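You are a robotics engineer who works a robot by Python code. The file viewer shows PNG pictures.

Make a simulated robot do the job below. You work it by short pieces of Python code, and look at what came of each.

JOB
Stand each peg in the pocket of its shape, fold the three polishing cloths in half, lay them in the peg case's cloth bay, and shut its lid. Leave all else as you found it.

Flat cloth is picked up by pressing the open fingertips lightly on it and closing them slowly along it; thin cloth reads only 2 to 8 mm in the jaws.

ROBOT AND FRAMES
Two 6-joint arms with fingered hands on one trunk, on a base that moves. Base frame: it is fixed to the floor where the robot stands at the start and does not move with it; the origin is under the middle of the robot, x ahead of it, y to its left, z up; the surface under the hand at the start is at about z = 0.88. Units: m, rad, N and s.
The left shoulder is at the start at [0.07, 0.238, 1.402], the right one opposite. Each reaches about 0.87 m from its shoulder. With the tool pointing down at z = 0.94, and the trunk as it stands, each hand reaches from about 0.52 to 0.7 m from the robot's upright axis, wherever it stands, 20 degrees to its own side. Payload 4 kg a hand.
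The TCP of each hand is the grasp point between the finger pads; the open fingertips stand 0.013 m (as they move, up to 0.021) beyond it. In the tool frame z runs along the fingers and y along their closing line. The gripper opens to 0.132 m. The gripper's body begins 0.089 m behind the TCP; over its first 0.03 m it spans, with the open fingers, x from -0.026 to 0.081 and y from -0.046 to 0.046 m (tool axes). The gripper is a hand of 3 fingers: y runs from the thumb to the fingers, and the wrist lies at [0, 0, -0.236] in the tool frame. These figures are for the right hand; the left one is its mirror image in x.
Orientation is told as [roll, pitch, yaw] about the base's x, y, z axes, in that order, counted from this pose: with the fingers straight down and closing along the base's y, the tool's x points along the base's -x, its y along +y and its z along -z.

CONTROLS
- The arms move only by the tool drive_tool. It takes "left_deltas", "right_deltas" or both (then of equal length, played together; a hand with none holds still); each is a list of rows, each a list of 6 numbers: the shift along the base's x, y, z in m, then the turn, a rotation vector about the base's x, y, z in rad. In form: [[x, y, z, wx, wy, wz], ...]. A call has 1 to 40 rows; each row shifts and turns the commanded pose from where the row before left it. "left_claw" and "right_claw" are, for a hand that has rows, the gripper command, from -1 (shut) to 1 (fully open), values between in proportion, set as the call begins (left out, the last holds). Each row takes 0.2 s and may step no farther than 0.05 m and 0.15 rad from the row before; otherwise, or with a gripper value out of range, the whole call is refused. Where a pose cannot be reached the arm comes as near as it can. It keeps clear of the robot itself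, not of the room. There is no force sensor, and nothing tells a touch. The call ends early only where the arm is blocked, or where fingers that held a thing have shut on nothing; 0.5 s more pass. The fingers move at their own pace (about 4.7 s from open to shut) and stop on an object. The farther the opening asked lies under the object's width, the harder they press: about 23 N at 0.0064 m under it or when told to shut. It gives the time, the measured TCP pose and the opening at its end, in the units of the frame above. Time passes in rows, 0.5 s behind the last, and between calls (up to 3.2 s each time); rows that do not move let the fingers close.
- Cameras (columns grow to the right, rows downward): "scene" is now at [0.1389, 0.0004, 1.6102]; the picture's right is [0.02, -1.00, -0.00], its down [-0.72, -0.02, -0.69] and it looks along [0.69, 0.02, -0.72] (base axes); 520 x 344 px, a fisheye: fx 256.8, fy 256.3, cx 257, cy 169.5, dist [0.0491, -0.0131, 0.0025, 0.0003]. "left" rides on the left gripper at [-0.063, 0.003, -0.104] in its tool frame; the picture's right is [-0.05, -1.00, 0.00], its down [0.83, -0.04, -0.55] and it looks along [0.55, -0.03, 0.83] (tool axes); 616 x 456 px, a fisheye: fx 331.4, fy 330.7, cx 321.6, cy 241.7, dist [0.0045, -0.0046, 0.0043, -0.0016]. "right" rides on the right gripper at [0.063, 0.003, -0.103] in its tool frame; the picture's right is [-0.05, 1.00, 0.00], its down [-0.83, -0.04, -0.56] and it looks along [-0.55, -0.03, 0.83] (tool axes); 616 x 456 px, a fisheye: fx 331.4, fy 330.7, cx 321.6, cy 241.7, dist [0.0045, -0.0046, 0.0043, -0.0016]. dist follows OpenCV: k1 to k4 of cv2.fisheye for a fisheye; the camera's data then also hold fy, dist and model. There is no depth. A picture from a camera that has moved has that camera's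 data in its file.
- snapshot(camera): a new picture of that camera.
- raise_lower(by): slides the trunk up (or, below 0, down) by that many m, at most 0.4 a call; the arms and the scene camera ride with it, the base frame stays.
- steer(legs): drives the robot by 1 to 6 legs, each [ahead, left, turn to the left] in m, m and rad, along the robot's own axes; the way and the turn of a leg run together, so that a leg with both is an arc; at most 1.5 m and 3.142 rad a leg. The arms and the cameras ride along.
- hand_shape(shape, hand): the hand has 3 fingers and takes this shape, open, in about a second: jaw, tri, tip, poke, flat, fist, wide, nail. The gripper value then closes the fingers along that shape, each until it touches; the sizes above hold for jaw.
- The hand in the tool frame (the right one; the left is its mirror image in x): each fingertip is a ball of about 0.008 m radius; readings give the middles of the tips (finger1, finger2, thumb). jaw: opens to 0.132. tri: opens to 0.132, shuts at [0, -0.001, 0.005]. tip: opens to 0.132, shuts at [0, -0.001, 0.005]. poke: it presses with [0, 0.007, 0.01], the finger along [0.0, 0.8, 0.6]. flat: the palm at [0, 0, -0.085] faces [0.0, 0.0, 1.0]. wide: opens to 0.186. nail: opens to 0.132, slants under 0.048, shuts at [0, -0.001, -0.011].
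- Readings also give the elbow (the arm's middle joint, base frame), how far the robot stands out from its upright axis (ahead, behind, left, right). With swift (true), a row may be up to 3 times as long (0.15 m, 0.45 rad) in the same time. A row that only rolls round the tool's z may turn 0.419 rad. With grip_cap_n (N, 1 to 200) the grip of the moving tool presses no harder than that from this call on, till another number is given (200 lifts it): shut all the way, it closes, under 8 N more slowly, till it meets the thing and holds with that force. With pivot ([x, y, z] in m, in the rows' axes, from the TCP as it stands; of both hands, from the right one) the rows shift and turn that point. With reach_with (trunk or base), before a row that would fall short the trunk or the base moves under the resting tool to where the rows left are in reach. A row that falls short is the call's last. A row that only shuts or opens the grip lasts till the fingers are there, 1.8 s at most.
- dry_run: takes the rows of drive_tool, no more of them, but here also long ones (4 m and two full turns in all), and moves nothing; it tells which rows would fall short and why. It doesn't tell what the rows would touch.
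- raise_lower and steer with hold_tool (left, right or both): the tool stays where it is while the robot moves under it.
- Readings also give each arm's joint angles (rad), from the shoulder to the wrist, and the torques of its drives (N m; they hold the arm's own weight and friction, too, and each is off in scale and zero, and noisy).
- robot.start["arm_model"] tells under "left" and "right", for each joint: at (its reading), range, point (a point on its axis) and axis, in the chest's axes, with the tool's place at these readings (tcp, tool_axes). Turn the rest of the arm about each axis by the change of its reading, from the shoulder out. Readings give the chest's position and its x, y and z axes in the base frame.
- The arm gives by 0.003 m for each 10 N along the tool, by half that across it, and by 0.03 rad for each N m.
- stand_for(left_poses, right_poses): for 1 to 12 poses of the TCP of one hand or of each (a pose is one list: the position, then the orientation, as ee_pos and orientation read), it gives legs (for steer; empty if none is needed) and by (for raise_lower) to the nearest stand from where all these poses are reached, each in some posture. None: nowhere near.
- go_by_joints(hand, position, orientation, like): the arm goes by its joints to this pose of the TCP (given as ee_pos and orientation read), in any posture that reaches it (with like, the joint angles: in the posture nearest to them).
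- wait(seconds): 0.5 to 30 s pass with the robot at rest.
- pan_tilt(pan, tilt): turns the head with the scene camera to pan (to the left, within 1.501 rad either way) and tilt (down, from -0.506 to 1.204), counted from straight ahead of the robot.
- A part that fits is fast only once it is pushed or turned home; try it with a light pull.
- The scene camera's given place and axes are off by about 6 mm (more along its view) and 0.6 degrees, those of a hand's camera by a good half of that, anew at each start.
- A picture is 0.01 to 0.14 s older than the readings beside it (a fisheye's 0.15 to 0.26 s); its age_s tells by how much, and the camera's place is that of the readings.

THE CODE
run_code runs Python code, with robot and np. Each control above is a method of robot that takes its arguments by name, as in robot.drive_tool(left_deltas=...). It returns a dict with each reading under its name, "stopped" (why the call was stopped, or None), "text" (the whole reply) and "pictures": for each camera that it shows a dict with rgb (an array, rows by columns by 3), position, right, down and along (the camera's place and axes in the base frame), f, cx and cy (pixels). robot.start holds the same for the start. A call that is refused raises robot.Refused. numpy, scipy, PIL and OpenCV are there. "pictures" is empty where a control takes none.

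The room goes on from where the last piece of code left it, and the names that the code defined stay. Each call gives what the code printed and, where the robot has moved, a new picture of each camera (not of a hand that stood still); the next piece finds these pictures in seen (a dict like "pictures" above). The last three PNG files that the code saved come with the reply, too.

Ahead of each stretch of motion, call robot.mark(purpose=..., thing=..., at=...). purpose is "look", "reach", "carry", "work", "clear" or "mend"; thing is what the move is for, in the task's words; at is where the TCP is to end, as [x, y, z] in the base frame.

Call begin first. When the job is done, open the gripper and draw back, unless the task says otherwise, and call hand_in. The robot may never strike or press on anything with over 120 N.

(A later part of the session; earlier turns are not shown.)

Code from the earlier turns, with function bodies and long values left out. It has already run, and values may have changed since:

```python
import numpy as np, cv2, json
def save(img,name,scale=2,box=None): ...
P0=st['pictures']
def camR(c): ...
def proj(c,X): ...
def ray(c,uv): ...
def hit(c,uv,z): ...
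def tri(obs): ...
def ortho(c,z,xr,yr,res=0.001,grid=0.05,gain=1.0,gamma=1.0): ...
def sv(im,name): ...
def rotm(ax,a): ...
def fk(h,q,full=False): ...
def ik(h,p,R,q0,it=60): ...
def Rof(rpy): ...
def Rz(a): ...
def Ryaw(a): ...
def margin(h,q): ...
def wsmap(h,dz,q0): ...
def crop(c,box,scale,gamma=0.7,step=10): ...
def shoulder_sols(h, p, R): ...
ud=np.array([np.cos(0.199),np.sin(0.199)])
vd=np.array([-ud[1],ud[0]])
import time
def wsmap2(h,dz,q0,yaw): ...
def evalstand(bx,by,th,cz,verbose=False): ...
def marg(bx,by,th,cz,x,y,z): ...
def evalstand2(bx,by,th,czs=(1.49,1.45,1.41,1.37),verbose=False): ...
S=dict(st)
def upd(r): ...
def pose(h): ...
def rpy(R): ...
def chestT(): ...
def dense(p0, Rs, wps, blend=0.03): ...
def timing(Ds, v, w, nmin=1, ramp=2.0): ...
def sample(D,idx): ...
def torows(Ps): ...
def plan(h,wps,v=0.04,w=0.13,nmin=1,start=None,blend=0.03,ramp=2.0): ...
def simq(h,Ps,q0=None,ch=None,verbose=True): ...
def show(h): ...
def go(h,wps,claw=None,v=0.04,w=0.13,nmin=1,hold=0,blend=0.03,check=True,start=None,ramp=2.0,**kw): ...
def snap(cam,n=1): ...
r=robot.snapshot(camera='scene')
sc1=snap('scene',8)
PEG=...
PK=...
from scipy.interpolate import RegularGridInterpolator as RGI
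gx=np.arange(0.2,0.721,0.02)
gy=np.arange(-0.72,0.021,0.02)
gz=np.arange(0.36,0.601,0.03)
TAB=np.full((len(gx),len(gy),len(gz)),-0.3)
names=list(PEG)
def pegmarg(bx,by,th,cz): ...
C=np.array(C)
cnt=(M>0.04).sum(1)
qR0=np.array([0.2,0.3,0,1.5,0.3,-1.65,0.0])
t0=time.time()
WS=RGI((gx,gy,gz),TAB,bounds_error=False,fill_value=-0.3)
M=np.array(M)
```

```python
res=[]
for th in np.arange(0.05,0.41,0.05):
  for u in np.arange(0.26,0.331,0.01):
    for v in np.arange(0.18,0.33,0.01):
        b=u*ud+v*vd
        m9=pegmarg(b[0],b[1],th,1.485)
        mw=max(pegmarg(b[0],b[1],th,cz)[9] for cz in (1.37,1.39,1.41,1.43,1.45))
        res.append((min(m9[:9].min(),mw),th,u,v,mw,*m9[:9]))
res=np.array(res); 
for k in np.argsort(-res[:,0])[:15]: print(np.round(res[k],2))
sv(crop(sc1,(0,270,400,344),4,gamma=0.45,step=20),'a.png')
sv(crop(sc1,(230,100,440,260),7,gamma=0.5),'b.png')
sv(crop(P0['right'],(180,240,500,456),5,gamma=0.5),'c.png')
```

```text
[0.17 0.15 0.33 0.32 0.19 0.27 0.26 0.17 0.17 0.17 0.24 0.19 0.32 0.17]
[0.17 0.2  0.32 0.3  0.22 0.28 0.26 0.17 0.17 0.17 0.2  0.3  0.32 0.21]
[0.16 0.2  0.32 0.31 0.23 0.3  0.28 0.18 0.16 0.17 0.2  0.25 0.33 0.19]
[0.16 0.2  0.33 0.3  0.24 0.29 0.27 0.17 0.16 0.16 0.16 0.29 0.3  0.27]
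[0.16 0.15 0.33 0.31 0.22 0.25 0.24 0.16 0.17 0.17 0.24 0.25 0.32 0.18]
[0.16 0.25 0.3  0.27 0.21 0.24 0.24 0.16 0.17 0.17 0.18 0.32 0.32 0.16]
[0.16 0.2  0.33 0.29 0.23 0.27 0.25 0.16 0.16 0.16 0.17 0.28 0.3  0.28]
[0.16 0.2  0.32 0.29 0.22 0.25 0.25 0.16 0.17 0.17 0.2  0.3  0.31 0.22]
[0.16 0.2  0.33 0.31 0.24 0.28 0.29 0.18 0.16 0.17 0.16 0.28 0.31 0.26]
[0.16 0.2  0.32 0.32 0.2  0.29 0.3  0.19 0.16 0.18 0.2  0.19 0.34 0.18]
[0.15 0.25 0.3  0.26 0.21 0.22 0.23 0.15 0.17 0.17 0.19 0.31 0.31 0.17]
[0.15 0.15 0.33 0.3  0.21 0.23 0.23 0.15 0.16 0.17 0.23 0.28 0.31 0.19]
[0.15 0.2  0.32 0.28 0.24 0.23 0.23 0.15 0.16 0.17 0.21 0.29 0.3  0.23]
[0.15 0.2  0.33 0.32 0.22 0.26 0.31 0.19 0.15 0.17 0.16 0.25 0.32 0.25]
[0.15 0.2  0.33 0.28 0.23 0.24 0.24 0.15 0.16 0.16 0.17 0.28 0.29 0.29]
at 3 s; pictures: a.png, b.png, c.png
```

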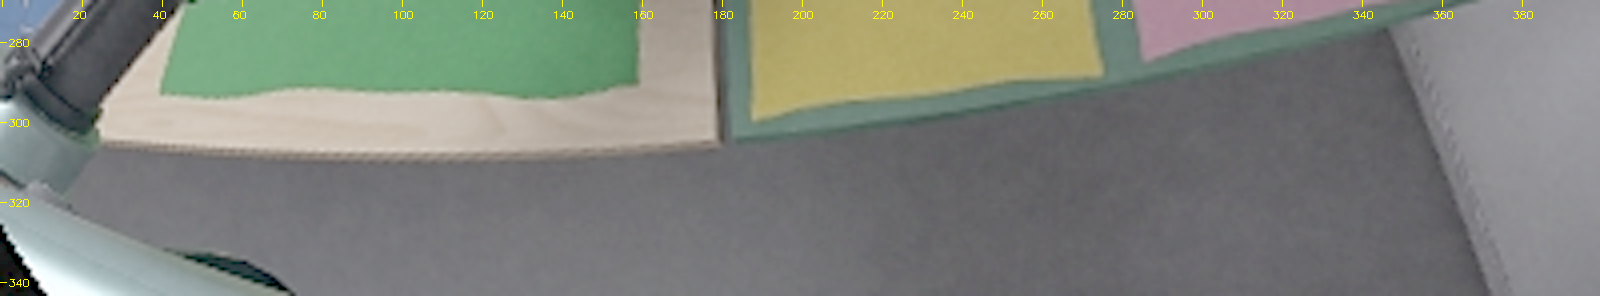

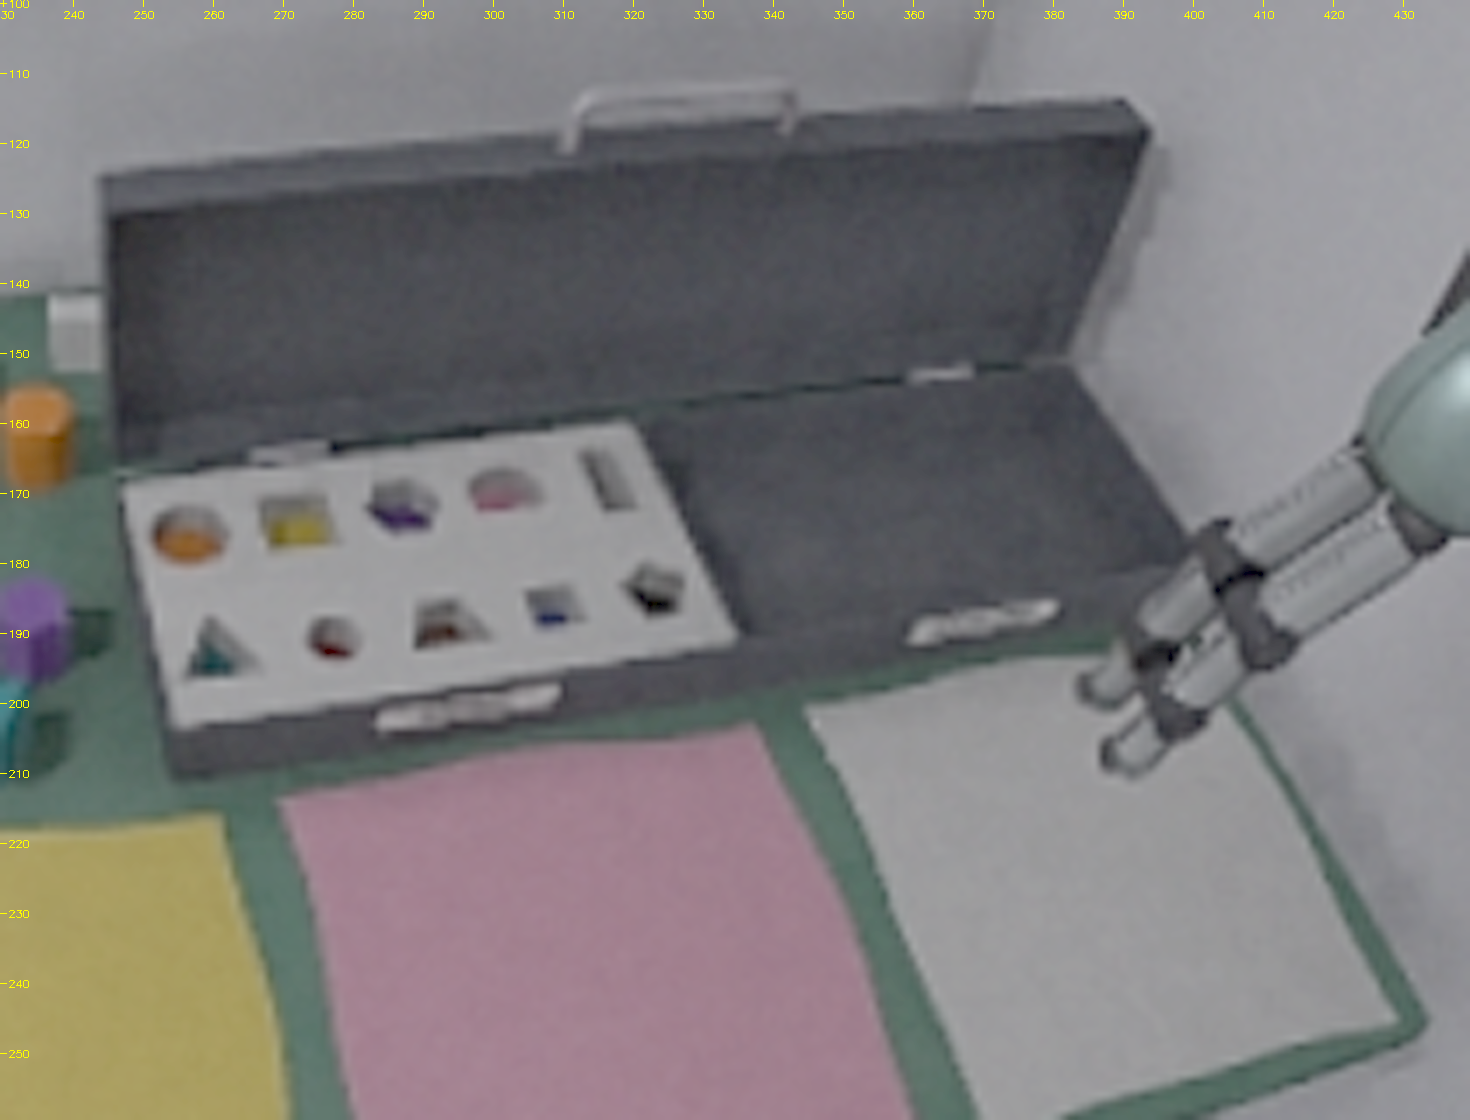

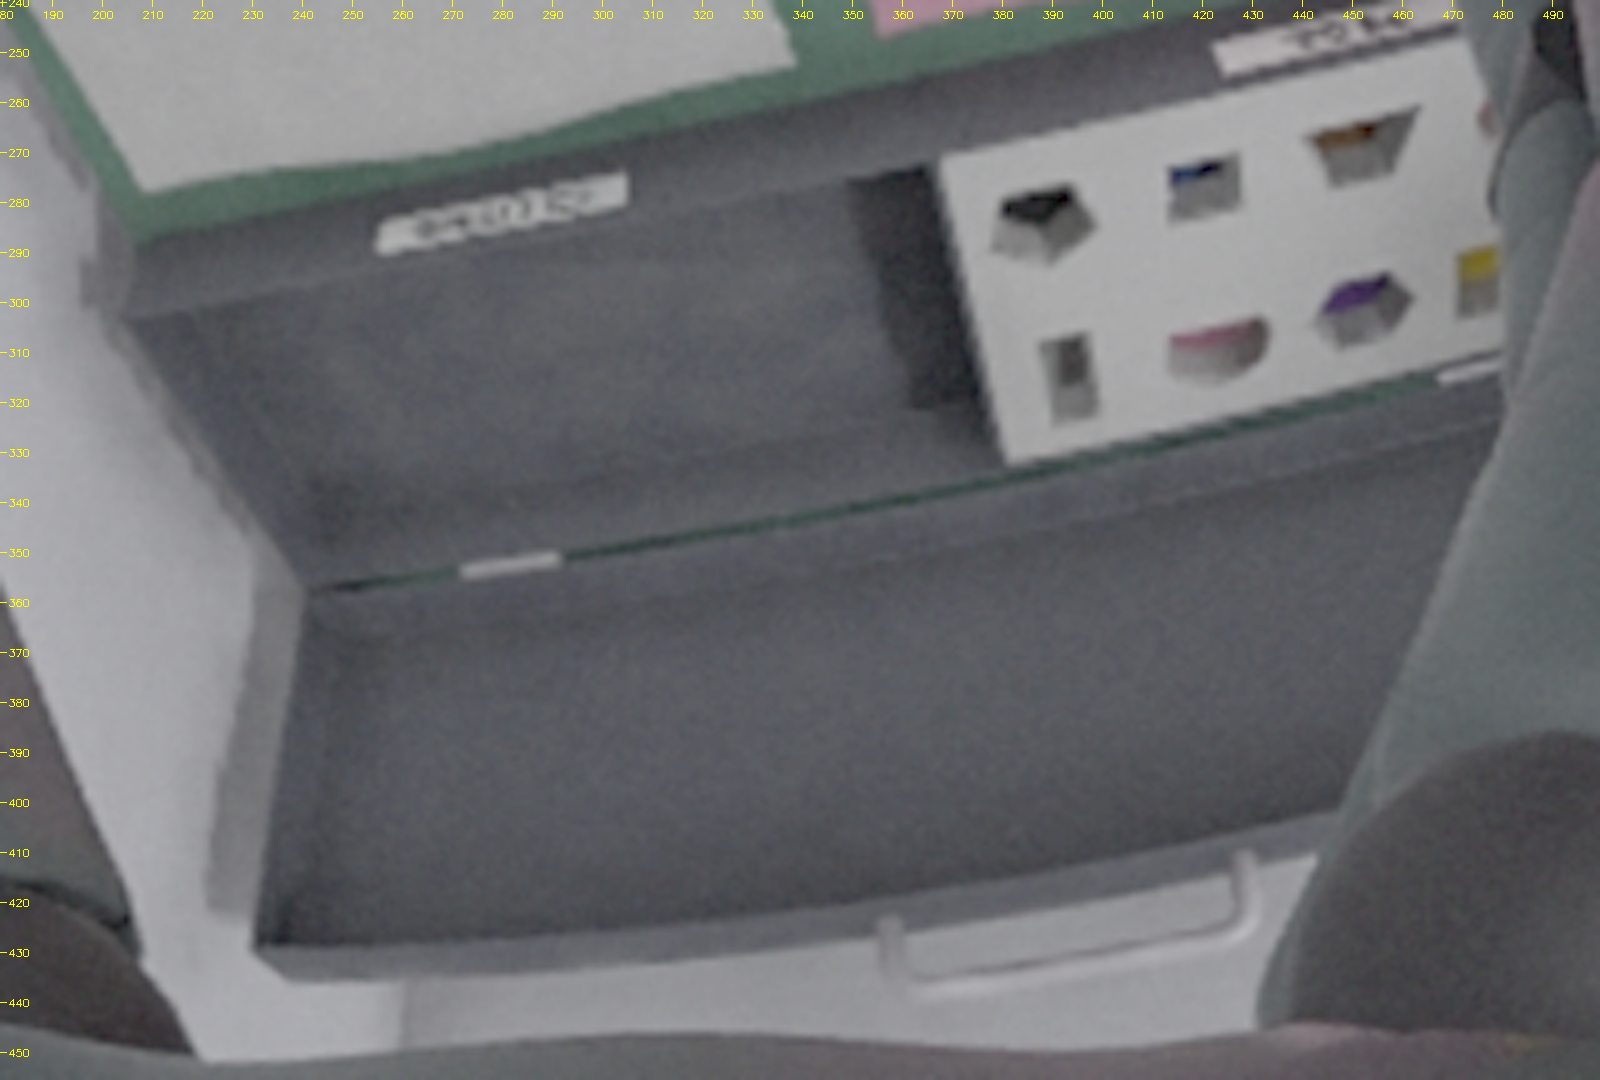

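```python
def uvz(X): X=np.asarray(X); return np.round(np.stack([X[...,:2]@ud,X[...,:2]@vd,X[...,2]],-1),4)
R_=P0['right']
for n,a,b in [('lid in R',(393.5,118.5),(230,429)),('lid out R',(390,113.8),(237,435.5)),('hinge R',(364,153),(282,352.5)),('hfoot L',(310.5,121),(428.5,410)),('hfoot R',(342,118),(357.5,423)),('htop L',(313,113),(427,425)),('htop R',(342,112),(361,436.5)),('board FR',(319.5,159.7),(381,332.5)),('board NR',(335,190.5),(367.5,271)),('grey NR',(429,245.3),(149.5,155)),('grey FL',(344.7,200.5),(339,252.3)),('pink FR',(337.5,203),(355,246.5)),('pink NL',(284.5,285),(491,69.5))]:
    X,e=tri([(sc1,a),(R_,b)]); print(n,np.round(X,4),uvz(X),e)
```

```text
lid in R [ 0.9813 -0.5547  1.0579] [ 0.8522 -0.7378  1.0579] [array([ 0.7, -0.7]), array([ 1.3, -1.5])]
lid out R [ 1.01   -0.5476  1.0608] [ 0.8818 -0.7364  1.0608] [array([ 0.5, -0.6]), array([ 1. , -1.2])]
hinge R [ 0.9561 -0.4588  0.8748] [ 0.8465 -0.6387  0.8748] [array([-0.,  0.]), array([-0.,  0.])]
hfoot L [ 0.9005 -0.1751  1.0728] [ 0.8481 -0.3497  1.0728] [array([-0.1,  0.4]), array([-0.2,  0.8])]
hfoot R [ 0.9316 -0.3026  1.071 ] [ 0.8534 -0.4808  1.071 ] [array([-0.2,  0.4]), array([-0.3,  0.9])]
htop L [ 0.9106 -0.1815  1.0999] [ 0.8567 -0.3579  1.0999] [array([-0.3,  0.7]), array([-0.5,  1.5])]
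htop R [ 0.9335 -0.2977  1.0979] [ 0.8562 -0.4763  1.0979] [array([-0.1,  0.2]), array([-0.2,  0.5])]
board FR [ 0.894  -0.2395  0.8826] [ 0.829  -0.4115  0.8826] [array([-0.1,  0.6]), array([-0.1,  1.2])]
board NR [ 0.7238 -0.2741  0.8858] [ 0.6553 -0.4117  0.8858] [array([0. , 1.4]), array([0.2, 2.8])]
grey NR [ 0.4883 -0.618   0.8576] [ 0.3565 -0.7023  0.8576] [array([1.8, 1. ]), array([3.8, 2.4])]
grey FL [ 0.7114 -0.322   0.8411] [ 0.6337 -0.4563  0.8411] [array([0.1, 1.2]), array([0.3, 2.4])]
pink FR [ 0.7023 -0.292   0.8377] [ 0.6307 -0.4251  0.8377] [array([0.1, 1.2]), array([0.3, 2.4])]
pink NL [ 0.381  -0.0767  0.8532] [ 0.3583 -0.1505  0.8532] [array([0.9, 2. ]), array([1.7, 3.9])]
at 3 s; pictures: none, as the robot has not moved
```

```python
def W(u,v,z): return np.r_[u*ud+v*vd,z]
bth=0.22; bb=W(0.31,0.28,0)
ch=(np.r_[bb[:2],1.485],Rz(bth))
qa=np.array(S['right_joint angles'])
tp=W(0.68,-0.04,1.06); 
for pit in (0,-0.15):
    qb,ok=ik('right',ch[1].T@(tp-ch[0]),ch[1].T@Rof([0,pit,0.2]),np.array([0,0.3,0,1.9,0.3,-1.8,-1.6])); print(ok,np.round(qb,2))
for t in np.linspace(0,1,11):
    p,R,pts,_=fk('right',qa+(qb-qa)*t,True)
    print(round(t,1),'tcp',uvz(ch[0]+ch[1]@p),'wrist',uvz(ch[0]+ch[1]@pts[4]),'elbow',uvz(ch[0]+ch[1]@pts[2]))
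print(bb)
```

```text
True [-0.11  0.52  0.    2.12  0.56 -1.94 -1.27]
True [-0.24  0.63  0.    2.22  0.58 -1.72 -1.19]
0.0 tcp [ 0.7265 -0.0482  1.3201] wrist [ 0.7265 -0.0488  1.5565] elbow [ 0.4795 -0.1297  1.7377]
0.1 tcp [0.7697 0.007  1.3173] wrist [ 0.7196 -0.0743  1.5336] elbow [ 0.4708 -0.1779  1.7001]
0.2 tcp [0.8178 0.035  1.3399] wrist [ 0.7116 -0.0943  1.5068] elbow [ 0.4599 -0.2178  1.6543]
0.3 tcp [0.863 0.027 1.368] wrist [ 0.7029 -0.1083  1.4774] elbow [ 0.4472 -0.2479  1.6019]
0.4 tcp [ 0.8963 -0.013   1.3816] wrist [ 0.6937 -0.116   1.4464] elbow [ 0.4332 -0.2672  1.5449]
0.5 tcp [ 0.9107 -0.0698  1.3664] wrist [ 0.6843 -0.1171  1.4152] elbow [ 0.4186 -0.2748  1.4854]
0.6 tcp [ 0.9018 -0.1227  1.3191] wrist [ 0.675  -0.1121  1.3849] elbow [ 0.4037 -0.2705  1.4257]
0.7 tcp [ 0.8696 -0.1524  1.2477] wrist [ 0.6662 -0.1011  1.3567] elbow [ 0.3892 -0.2544  1.3678]
0.8 tcp [ 0.8175 -0.1473  1.1685] wrist [ 0.6581 -0.0849  1.3315] elbow [ 0.3755 -0.2273  1.3141]
0.9 tcp [ 0.7519 -0.1065  1.1008] wrist [ 0.6508 -0.0642  1.3103] elbow [ 0.3633 -0.19    1.2664]
1.0 tcp [ 0.68 -0.04  1.06] wrist [ 0.6446 -0.04    1.2937] elbow [ 0.3529 -0.1439  1.2266]
[0.24852911 0.33575777 0.        ]
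at 3 s; pictures: none, as the robot has not moved
```

```python
def leg_to(x,y,th):
    x0,y0,h0=S['robot x, y, heading']; d=Rz(-h0)[:2,:2]@np.array([x-x0,y-y0]); a=th-h0
    V=np.eye(2) if abs(a)<1e-4 else np.array([[np.sin(a),-(1-np.cos(a))],[1-np.cos(a),np.sin(a)]])/a
    l=np.linalg.solve(V,d); return [float(l[0]),float(l[1]),float(a)]
rc0=snap('right',6)
robot.mark(purpose='reach',thing='pegs',at=[0.72,0.10,1.32])
r=upd(robot.raise_lower(by=0.08)); print(r['stopped'],S['chest position'])
bb=W(0.305,0.275,0)
r=upd(robot.steer(legs=[leg_to(bb[0],bb[1],0.22)])); print(r['stopped'],S['robot x, y, heading'],bb)
r=upd(robot.pan_tilt(pan=-0.8,tilt=0.95)); print(r['text'])
```

```text
None [0.0023, 0.0, 1.481]
None [0.2423, 0.3141, 0.217] [0.24461623 0.329868   0.        ]
t: 9.6
left_ee_pos: [0.5522, 0.7682, 1.0705]
left_orientation: [-0.002, -0.298, 0.218]
left_opening: 0.132
left_shape: jaw
left_fingertips: [[-0.0115, 0.074, 0.0052], [0.0127, 0.0747, 0.0047], [0.0001, -0.0746, 0.0035]]
left_joint angles: [-0.34, 0.991, 0.0, 2.196, 0.761, -1.34, 2.098]
left_joint torques: [3.0, 7.25, 0.49, 2.53, -0.08, 0.02, -0.01]
left_elbow: [0.173, 0.822, 1.306]
right_ee_pos: [0.7221, 0.0788, 1.3144]
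right_orientation: [0.004, 0.003, 0.215]
right_opening: 0.132
right_shape: jaw
right_fingertips: [[0.0123, 0.0741, 0.0039], [-0.0122, 0.0739, 0.0048], [-0.0001, -0.0752, 0.0034]]
right_joint angles: [-0.25, 2.557, 0.0, 2.112, -0.752, 0.894, 1.944]
right_joint torques: [8.63, 6.3, 0.44, -2.82, 0.07, 0.04, 0.09]
right_elbow: [0.494, -0.05, 1.733]
trunk travel left (down, up): [-0.927, 0.013]
robot x, y, heading: [0.2423, 0.3141, 0.217]
stands out: [0.47, 0.26, 0.59, 0.49]
chest position: [0.2458, 0.3199, 1.481]
chest axes: [[0.9764, 0.2161, -0.0016], [-0.2161, 0.9764, -0.0002], [0.0015, 0.0006, 1.0]]
head pan, tilt: [-0.798, 0.949]
at 10 s; pictures: scene, right, left
```

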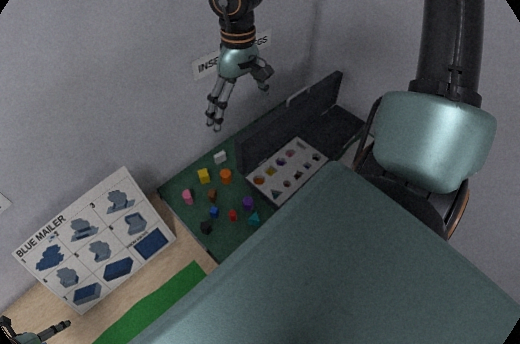

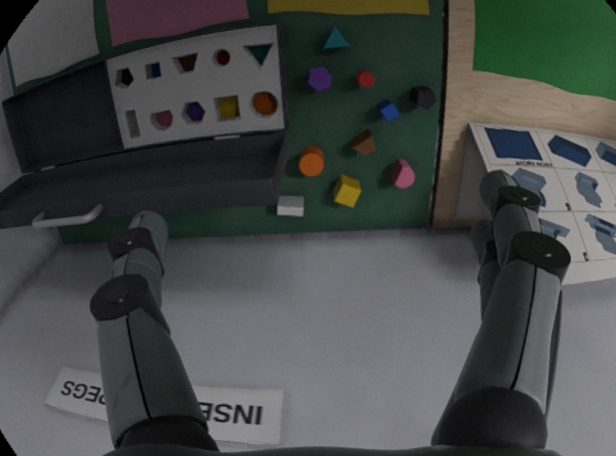

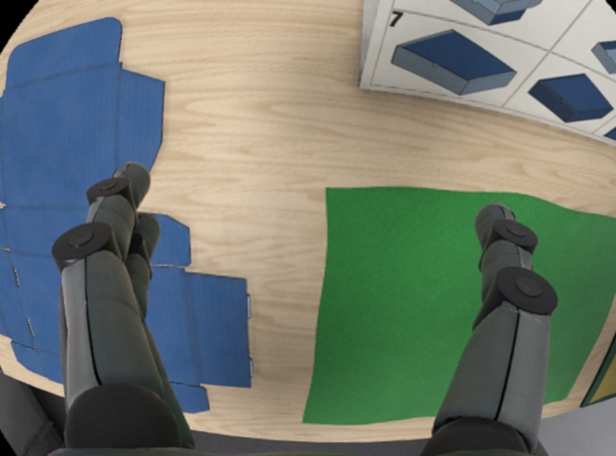

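```python
rc1=snap('right',10); sc2=snap('scene',8)
sv(crop(rc1,(265,10,450,235),6,gamma=0.6),'a.png')
sv(crop(rc1,(95,15,300,160),7,gamma=0.6),'b.png')
sv(crop(sc2,(150,60,380,260),6,gamma=0.6),'c.png')
```

```text
at 10 s; pictures: a.png, b.png, c.png
```

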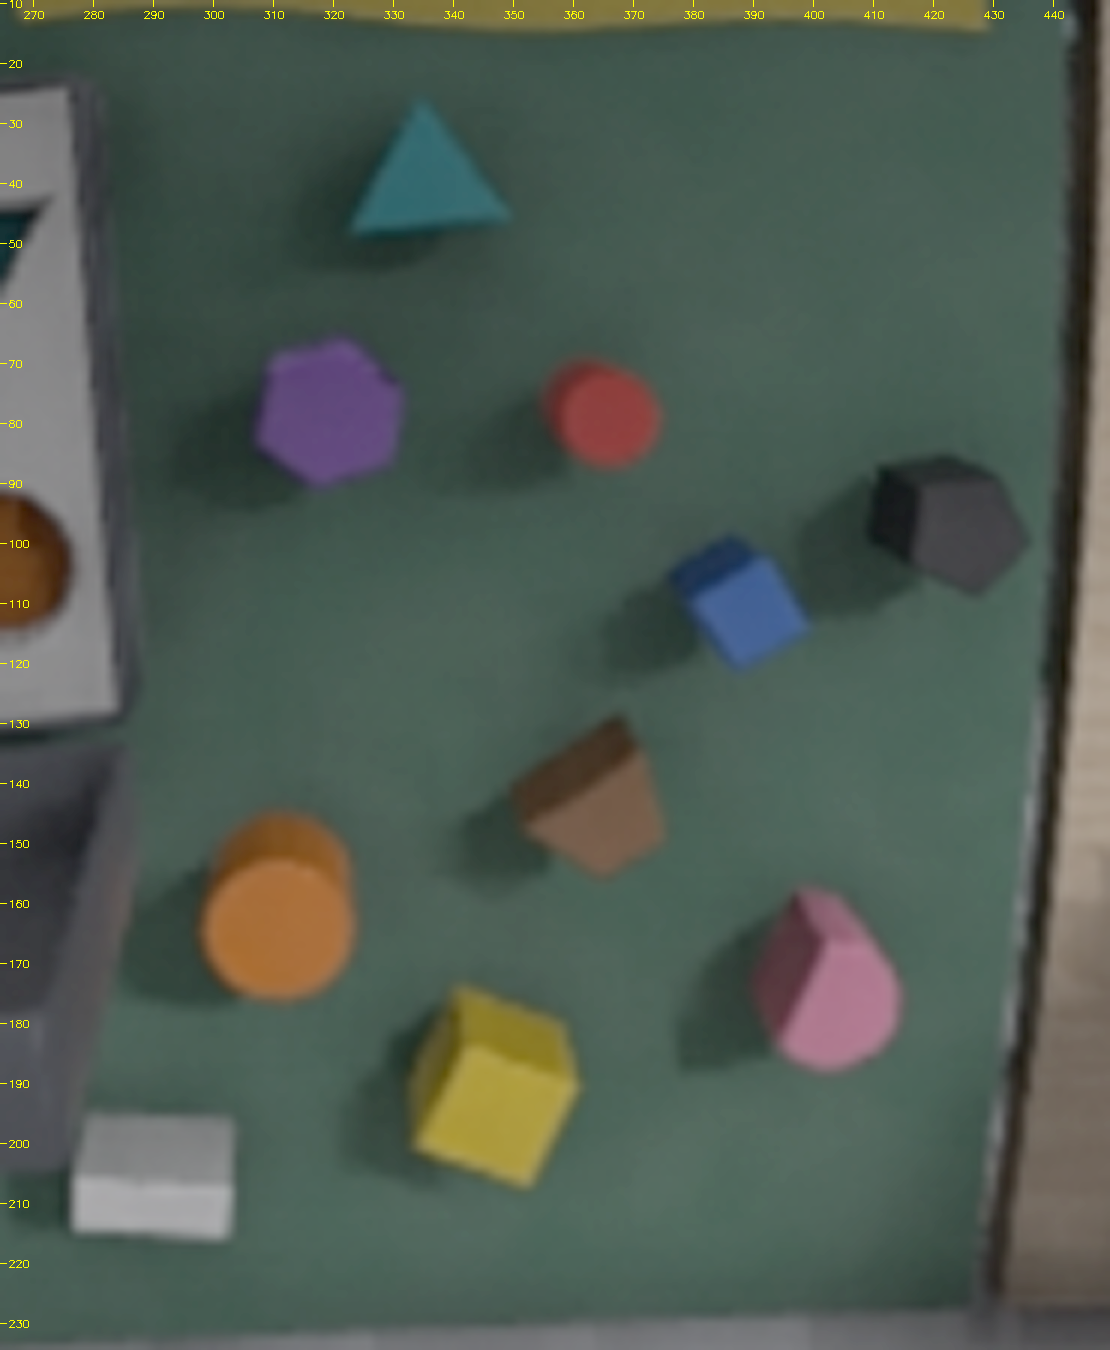

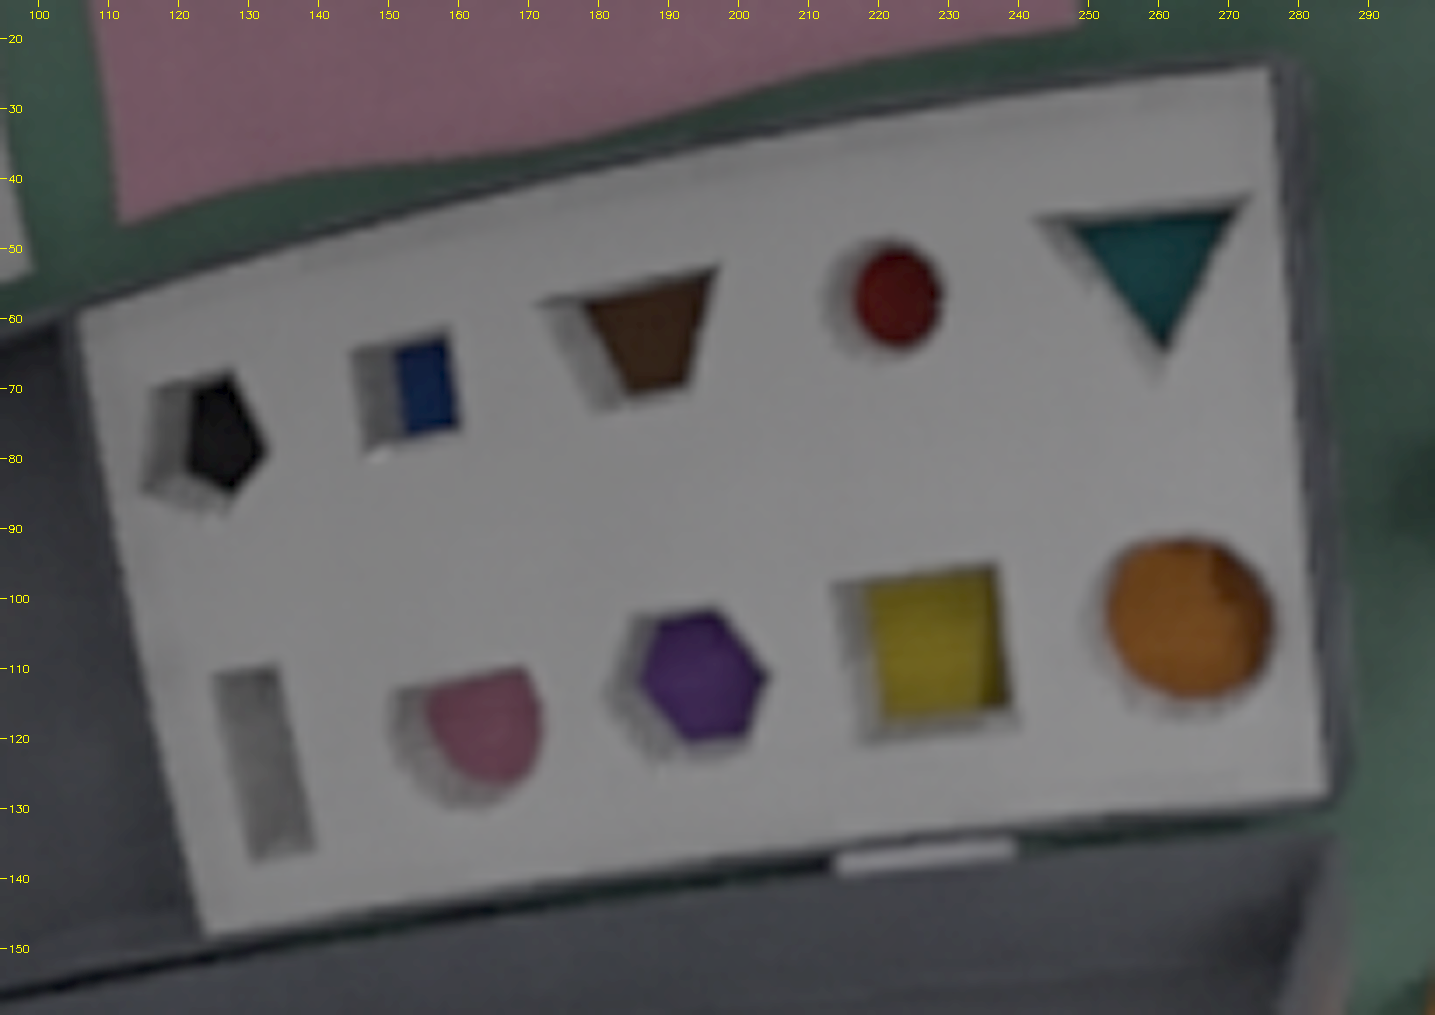

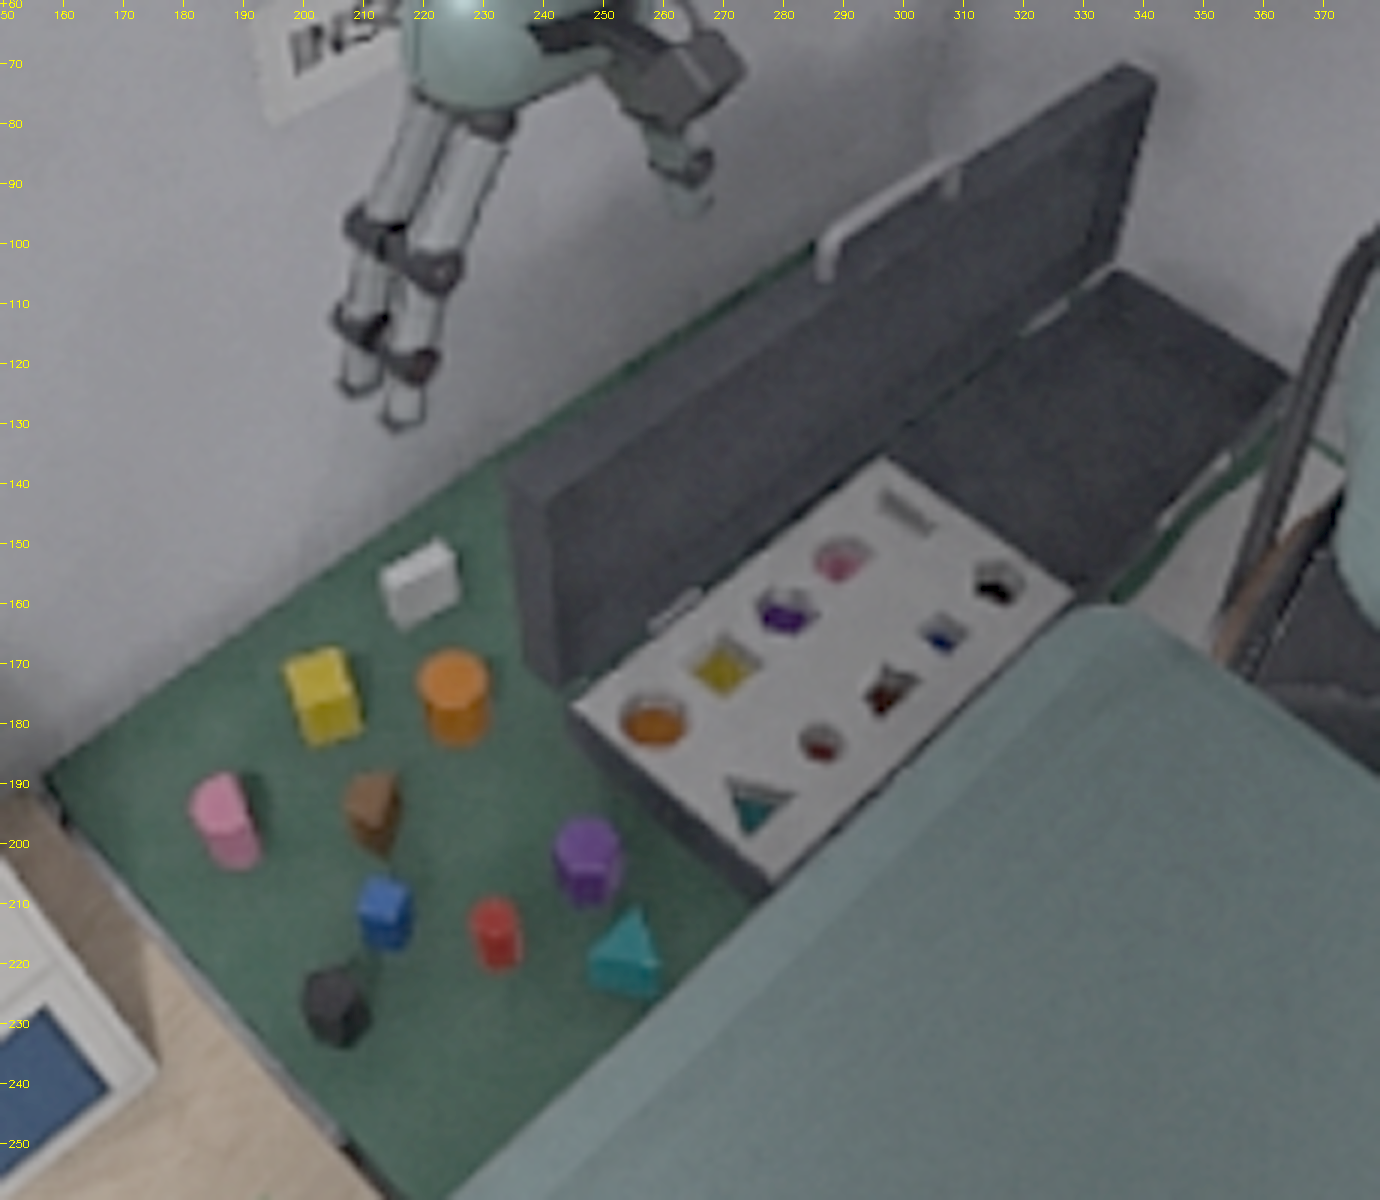

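```python
sv(crop(rc1,(0,90,330,250),5,gamma=0.5),'a.png')
sv(crop(P0['left'],(330,0,616,200),5,gamma=0.6),'b.png')
sv(crop(rc1,(60,160,580,456),3,gamma=0.6,step=20),'c.png')
```

```text
at 10 s; pictures: a.png, b.png, c.png
```

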